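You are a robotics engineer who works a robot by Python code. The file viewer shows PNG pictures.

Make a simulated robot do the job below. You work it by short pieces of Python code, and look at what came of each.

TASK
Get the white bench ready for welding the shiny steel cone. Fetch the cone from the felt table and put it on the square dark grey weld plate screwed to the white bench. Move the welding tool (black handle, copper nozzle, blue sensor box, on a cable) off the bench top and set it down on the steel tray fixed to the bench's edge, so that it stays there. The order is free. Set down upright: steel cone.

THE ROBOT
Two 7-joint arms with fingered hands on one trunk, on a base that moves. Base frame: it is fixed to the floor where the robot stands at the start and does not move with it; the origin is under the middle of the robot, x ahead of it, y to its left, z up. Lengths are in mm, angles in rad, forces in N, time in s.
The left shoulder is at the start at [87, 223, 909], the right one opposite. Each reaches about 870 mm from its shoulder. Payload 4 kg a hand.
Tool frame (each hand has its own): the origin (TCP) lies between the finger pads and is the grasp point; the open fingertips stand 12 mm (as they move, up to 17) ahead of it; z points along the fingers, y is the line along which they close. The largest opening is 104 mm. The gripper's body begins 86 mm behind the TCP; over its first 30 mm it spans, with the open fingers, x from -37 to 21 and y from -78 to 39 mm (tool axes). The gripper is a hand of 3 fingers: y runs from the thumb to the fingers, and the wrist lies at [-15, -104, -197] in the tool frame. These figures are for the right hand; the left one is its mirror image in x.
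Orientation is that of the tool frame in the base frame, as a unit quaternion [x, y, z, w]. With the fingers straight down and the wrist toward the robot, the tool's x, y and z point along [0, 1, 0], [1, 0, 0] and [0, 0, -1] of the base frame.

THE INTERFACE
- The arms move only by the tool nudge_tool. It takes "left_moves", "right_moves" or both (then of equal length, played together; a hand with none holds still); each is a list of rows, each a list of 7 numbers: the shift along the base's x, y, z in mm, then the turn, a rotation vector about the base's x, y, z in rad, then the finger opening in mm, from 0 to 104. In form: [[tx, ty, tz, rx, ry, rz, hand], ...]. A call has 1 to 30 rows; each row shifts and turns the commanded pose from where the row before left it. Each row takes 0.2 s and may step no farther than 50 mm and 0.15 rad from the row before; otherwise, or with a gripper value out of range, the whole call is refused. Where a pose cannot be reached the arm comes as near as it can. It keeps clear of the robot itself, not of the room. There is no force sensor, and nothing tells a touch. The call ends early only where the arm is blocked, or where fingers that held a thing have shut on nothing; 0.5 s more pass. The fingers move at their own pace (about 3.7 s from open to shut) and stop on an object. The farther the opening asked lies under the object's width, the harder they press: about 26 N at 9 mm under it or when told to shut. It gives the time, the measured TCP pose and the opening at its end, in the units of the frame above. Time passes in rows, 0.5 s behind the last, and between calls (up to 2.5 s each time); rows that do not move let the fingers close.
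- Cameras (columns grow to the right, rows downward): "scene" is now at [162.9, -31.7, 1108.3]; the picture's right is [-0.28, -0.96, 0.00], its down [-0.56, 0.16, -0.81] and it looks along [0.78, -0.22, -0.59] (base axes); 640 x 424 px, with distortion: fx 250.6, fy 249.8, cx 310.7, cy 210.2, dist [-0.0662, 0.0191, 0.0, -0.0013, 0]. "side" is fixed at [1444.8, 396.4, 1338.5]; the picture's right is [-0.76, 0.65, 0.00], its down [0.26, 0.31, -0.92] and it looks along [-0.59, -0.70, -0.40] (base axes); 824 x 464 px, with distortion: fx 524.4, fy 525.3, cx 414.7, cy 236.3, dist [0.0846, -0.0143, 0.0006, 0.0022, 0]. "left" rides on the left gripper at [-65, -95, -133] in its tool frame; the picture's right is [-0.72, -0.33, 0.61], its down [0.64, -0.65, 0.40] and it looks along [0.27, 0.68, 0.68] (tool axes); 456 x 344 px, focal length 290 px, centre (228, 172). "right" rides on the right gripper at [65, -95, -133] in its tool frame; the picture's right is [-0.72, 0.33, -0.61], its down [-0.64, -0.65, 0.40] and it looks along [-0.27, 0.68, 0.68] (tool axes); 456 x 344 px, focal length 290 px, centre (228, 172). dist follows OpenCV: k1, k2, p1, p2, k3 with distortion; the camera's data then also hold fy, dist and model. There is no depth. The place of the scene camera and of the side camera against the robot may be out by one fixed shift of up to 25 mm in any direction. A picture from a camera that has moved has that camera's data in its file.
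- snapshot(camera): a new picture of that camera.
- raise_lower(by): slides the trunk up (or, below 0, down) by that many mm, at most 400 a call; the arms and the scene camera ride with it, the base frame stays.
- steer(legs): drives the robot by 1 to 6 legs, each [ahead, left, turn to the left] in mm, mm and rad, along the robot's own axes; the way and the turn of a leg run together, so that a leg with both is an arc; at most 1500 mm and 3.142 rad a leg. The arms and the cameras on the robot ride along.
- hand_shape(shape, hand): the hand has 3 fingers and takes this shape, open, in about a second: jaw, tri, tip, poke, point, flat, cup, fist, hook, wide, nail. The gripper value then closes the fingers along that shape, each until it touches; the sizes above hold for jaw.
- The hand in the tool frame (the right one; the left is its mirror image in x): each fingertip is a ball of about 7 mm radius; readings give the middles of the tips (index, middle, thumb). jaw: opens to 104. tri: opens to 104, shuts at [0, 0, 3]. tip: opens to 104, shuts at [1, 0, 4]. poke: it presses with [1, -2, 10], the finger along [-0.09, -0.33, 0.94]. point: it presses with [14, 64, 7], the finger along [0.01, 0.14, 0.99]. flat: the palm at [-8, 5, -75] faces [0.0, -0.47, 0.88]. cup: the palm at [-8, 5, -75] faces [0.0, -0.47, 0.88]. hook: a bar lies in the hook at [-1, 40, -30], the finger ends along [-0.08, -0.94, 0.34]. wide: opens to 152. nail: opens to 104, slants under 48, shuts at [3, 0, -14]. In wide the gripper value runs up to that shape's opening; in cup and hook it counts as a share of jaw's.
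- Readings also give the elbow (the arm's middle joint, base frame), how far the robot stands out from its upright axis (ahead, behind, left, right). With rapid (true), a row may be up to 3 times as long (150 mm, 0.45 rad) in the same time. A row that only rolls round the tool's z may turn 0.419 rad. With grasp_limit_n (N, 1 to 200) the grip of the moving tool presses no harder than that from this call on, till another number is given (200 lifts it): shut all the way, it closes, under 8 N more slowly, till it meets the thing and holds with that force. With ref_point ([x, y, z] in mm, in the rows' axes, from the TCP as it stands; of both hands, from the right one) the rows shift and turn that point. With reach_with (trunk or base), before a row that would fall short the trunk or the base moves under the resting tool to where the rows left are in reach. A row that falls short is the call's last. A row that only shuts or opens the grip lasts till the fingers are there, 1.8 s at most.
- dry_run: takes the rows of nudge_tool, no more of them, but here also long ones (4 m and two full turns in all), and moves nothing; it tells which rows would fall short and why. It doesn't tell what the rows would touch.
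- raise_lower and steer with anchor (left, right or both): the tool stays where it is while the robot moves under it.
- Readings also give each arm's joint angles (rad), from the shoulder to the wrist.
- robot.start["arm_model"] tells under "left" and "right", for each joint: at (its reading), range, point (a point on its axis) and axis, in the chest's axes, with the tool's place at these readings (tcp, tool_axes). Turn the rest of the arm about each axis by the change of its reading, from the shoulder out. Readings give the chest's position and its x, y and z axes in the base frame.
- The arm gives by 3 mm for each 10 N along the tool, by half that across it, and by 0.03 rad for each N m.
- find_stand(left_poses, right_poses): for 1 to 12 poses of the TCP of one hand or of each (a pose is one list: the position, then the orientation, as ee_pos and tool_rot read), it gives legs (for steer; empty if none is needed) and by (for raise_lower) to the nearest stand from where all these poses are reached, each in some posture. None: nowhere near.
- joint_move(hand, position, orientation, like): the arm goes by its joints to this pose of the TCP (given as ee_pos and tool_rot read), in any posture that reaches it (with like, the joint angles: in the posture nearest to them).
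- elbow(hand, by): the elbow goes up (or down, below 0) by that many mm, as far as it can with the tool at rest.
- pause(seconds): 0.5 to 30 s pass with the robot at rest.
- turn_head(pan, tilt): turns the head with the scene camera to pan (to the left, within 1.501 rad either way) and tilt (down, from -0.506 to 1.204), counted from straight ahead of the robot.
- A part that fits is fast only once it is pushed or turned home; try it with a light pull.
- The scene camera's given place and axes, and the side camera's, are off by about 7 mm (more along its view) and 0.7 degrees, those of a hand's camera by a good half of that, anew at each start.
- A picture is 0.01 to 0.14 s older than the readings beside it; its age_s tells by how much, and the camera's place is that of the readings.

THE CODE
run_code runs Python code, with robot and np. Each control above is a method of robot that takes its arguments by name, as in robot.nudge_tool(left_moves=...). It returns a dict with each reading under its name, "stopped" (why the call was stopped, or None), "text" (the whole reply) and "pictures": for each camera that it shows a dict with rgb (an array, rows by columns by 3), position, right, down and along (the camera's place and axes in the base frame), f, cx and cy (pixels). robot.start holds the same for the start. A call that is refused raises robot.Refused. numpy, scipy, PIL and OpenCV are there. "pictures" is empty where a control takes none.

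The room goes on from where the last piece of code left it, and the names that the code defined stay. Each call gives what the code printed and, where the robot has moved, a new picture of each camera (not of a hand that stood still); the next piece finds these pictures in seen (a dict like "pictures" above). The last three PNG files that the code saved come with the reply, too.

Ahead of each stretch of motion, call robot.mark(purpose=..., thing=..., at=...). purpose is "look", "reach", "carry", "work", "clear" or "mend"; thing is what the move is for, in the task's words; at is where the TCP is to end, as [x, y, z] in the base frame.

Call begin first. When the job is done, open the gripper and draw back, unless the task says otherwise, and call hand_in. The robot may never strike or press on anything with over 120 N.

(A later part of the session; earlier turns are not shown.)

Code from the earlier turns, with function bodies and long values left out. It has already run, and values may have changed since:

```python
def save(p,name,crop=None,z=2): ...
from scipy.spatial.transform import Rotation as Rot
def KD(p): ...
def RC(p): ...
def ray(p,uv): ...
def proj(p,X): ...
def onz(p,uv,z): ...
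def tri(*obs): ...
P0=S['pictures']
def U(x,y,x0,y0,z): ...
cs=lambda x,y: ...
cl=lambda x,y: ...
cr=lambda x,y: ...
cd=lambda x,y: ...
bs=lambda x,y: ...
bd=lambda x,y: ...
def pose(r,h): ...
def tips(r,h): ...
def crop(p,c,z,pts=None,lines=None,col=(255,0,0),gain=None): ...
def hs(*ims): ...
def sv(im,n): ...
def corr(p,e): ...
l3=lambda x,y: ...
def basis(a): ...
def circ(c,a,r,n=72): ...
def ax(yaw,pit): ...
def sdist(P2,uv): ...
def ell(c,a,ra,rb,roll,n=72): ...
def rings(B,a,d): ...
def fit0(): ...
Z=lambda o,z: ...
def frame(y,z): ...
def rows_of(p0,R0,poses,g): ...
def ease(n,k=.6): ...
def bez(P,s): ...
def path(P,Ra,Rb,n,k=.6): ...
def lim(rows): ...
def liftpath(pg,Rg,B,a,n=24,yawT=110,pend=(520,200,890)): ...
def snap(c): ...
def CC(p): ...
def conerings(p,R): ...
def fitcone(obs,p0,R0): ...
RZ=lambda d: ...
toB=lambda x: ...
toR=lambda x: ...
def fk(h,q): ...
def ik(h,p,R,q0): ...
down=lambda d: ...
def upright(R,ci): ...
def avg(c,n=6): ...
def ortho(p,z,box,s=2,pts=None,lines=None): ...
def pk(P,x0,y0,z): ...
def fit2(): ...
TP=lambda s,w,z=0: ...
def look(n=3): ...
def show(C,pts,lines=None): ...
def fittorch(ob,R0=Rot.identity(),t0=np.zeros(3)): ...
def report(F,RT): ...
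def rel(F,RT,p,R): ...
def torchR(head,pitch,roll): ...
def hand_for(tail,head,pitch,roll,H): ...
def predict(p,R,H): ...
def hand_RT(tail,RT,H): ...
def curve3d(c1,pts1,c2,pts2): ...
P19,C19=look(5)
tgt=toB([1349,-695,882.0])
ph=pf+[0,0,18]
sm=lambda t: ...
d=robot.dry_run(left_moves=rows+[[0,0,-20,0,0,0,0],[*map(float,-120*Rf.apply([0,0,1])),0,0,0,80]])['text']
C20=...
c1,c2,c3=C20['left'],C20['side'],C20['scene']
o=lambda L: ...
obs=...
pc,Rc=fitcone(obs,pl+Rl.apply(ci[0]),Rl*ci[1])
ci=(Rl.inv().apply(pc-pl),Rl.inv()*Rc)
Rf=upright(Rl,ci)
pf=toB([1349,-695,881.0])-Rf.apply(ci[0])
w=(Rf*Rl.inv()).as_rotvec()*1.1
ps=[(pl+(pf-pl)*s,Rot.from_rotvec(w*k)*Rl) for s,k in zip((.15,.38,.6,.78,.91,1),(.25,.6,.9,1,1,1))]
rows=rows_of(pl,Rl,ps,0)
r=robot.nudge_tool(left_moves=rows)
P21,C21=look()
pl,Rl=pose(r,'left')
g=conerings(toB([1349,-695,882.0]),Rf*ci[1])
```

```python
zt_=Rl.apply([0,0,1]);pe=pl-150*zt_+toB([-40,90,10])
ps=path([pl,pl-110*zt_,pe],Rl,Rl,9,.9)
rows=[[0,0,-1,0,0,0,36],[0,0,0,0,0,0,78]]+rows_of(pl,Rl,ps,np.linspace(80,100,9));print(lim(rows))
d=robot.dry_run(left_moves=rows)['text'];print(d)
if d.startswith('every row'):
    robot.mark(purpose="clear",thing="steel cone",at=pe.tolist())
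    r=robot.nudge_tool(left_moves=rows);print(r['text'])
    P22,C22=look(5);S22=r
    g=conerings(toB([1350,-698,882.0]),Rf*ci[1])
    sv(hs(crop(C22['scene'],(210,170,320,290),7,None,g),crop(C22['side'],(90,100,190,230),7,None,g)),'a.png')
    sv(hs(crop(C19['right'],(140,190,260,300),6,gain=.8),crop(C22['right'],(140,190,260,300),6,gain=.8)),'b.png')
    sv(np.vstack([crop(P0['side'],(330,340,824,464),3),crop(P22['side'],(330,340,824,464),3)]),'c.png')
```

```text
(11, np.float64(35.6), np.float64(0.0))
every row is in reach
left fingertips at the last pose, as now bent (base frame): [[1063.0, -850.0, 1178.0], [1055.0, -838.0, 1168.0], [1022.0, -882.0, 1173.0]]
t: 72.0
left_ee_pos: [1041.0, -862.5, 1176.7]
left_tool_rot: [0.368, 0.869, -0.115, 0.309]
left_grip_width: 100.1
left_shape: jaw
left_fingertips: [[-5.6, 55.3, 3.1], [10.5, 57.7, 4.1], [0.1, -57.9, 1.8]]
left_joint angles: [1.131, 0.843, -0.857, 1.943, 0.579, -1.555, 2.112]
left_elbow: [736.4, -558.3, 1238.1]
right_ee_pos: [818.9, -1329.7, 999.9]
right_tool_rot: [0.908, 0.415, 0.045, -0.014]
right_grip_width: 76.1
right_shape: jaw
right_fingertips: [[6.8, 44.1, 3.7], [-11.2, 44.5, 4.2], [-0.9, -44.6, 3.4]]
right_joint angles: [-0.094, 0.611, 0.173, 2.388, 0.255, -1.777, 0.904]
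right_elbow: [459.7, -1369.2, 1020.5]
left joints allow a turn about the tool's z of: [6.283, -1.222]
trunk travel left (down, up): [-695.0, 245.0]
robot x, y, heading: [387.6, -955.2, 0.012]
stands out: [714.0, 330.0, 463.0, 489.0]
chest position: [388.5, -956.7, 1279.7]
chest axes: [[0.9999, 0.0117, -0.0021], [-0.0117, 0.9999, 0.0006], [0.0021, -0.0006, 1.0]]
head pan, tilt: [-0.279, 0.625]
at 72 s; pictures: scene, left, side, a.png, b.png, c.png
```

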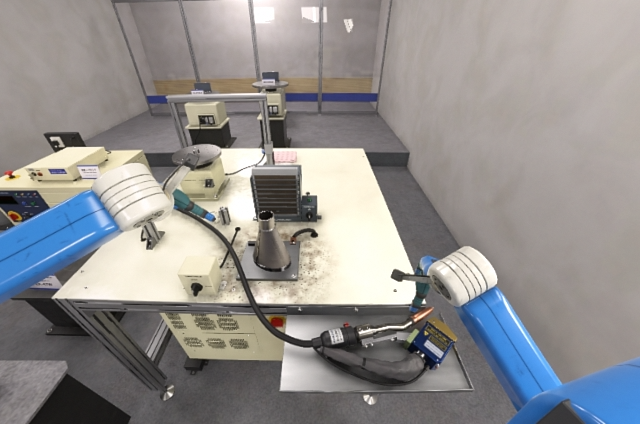

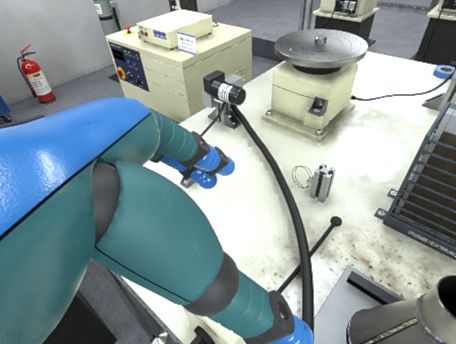

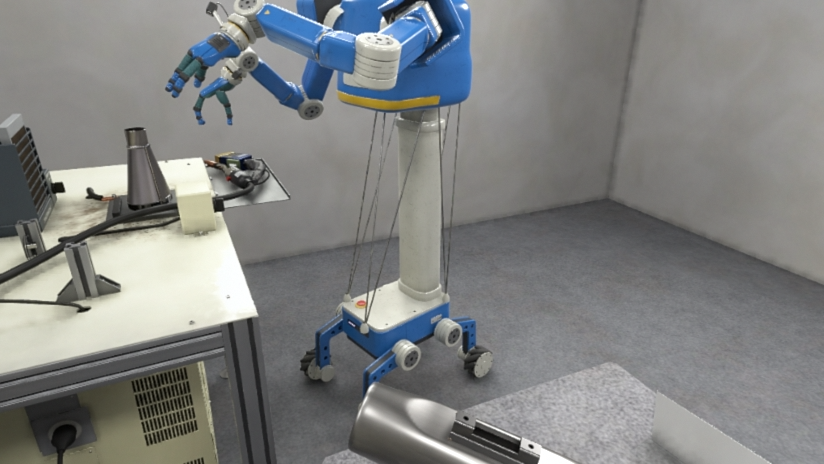

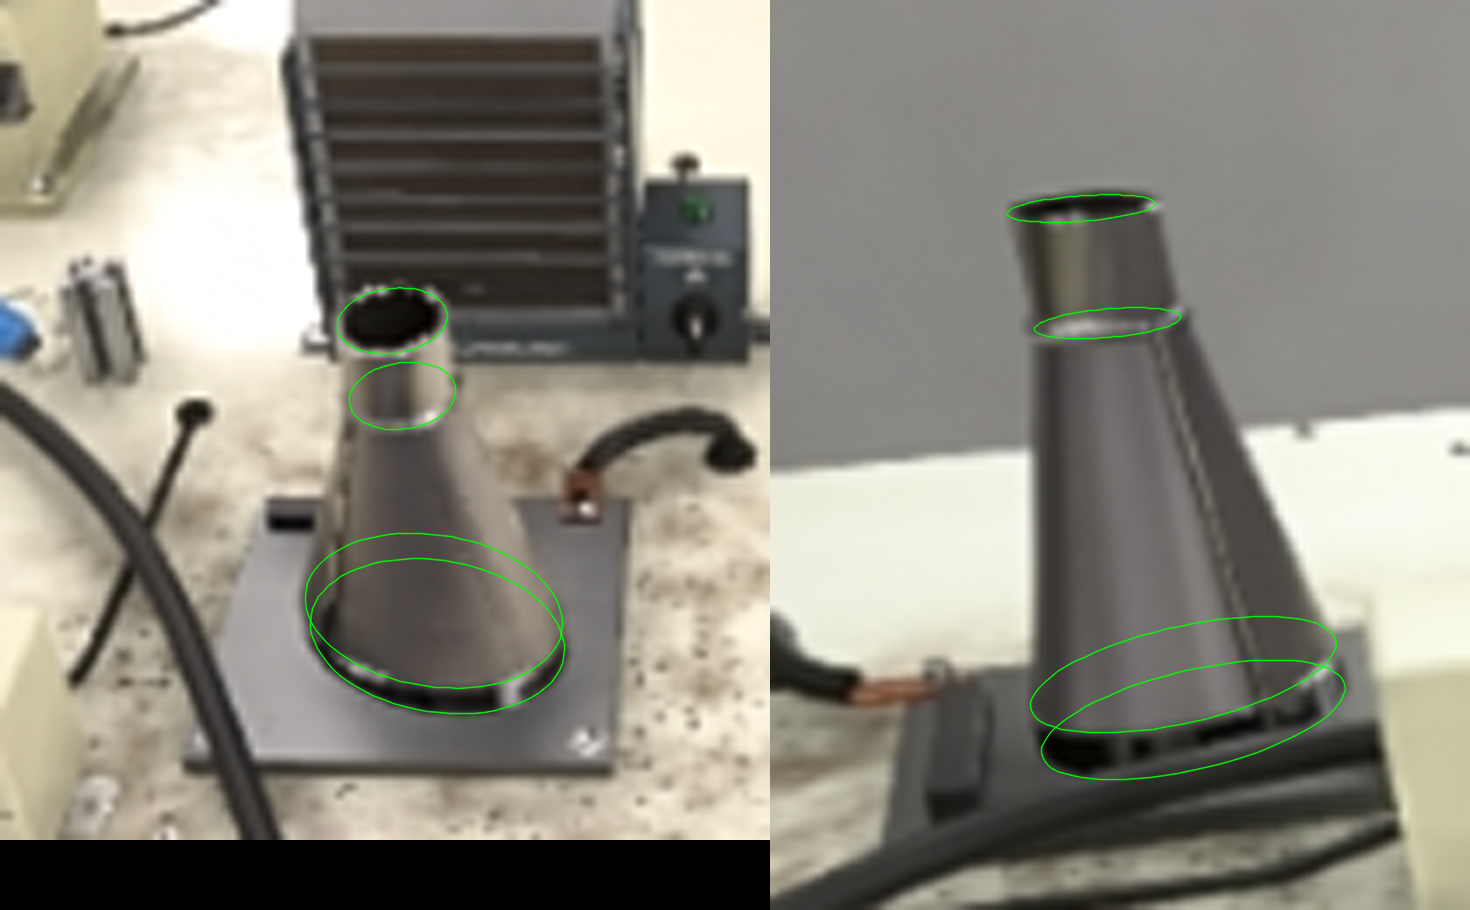

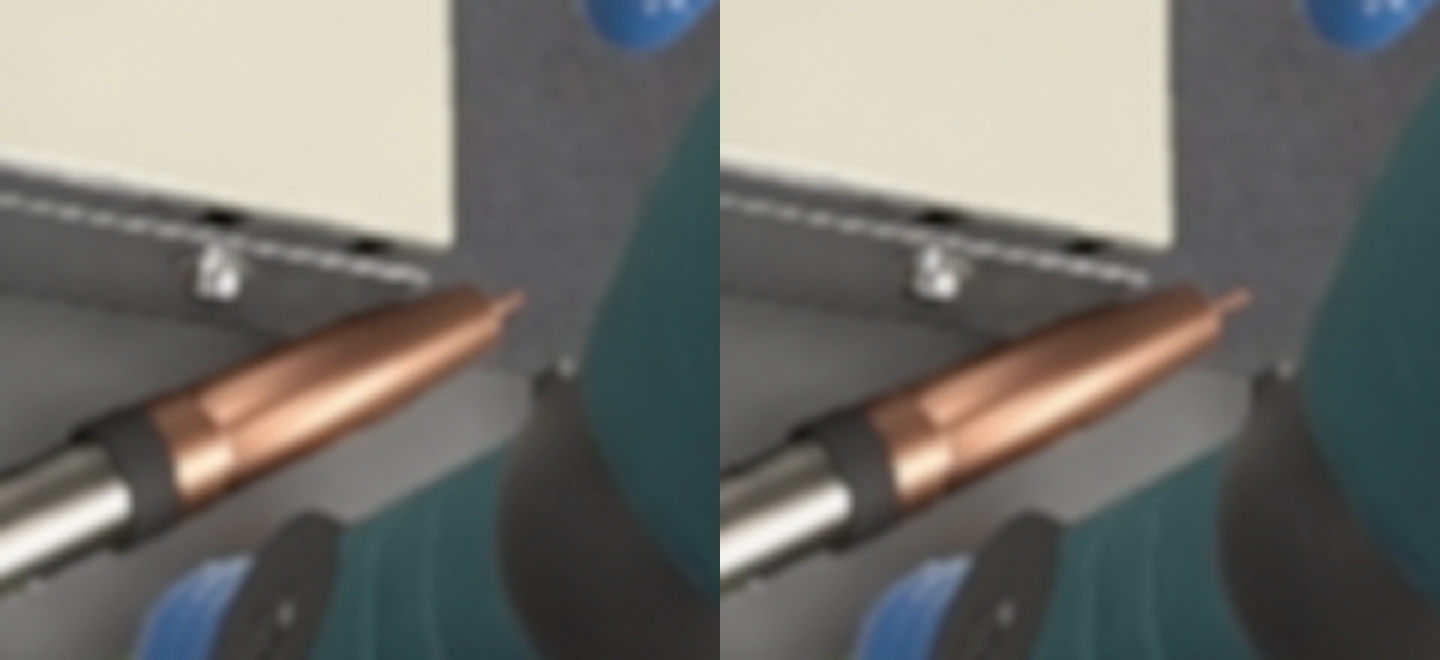

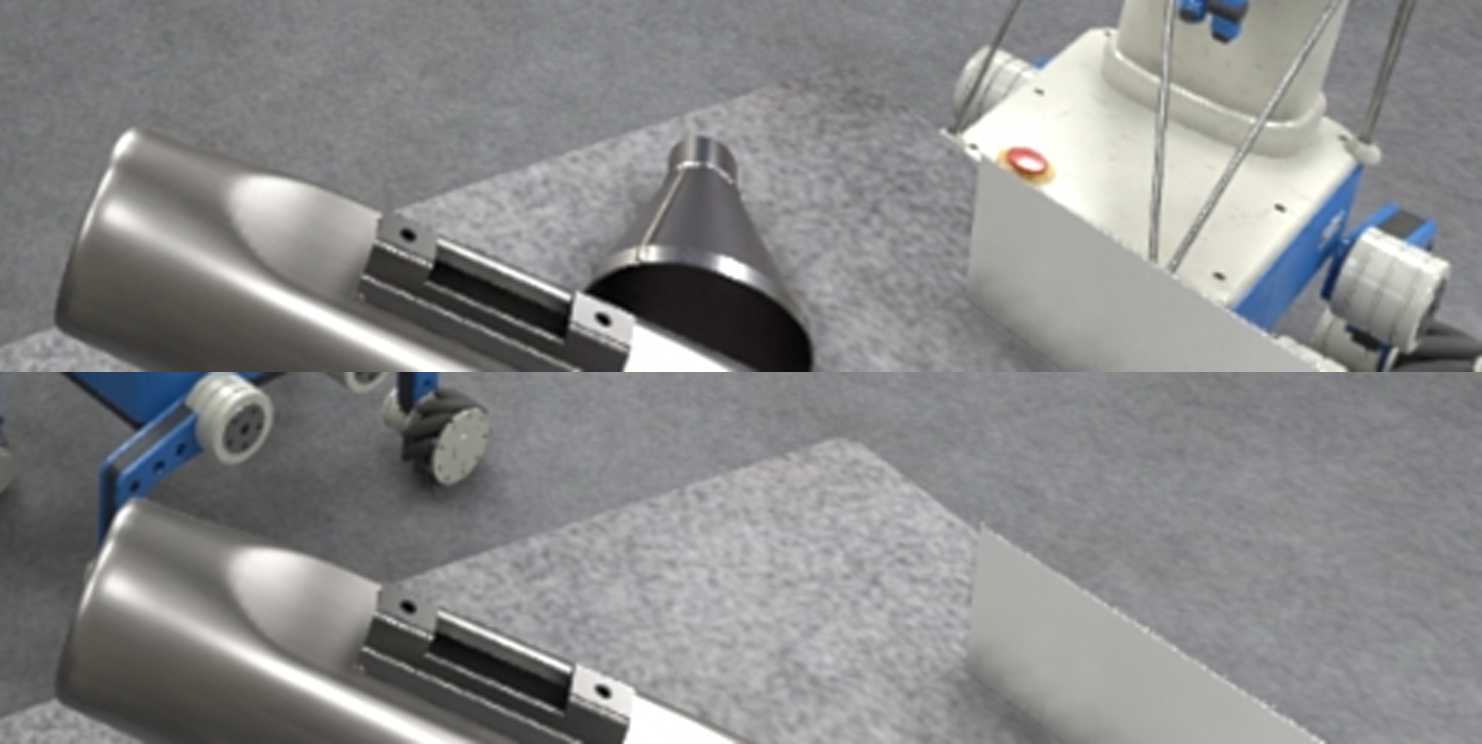

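Request:
hand_in()

```text
Handed in.
```

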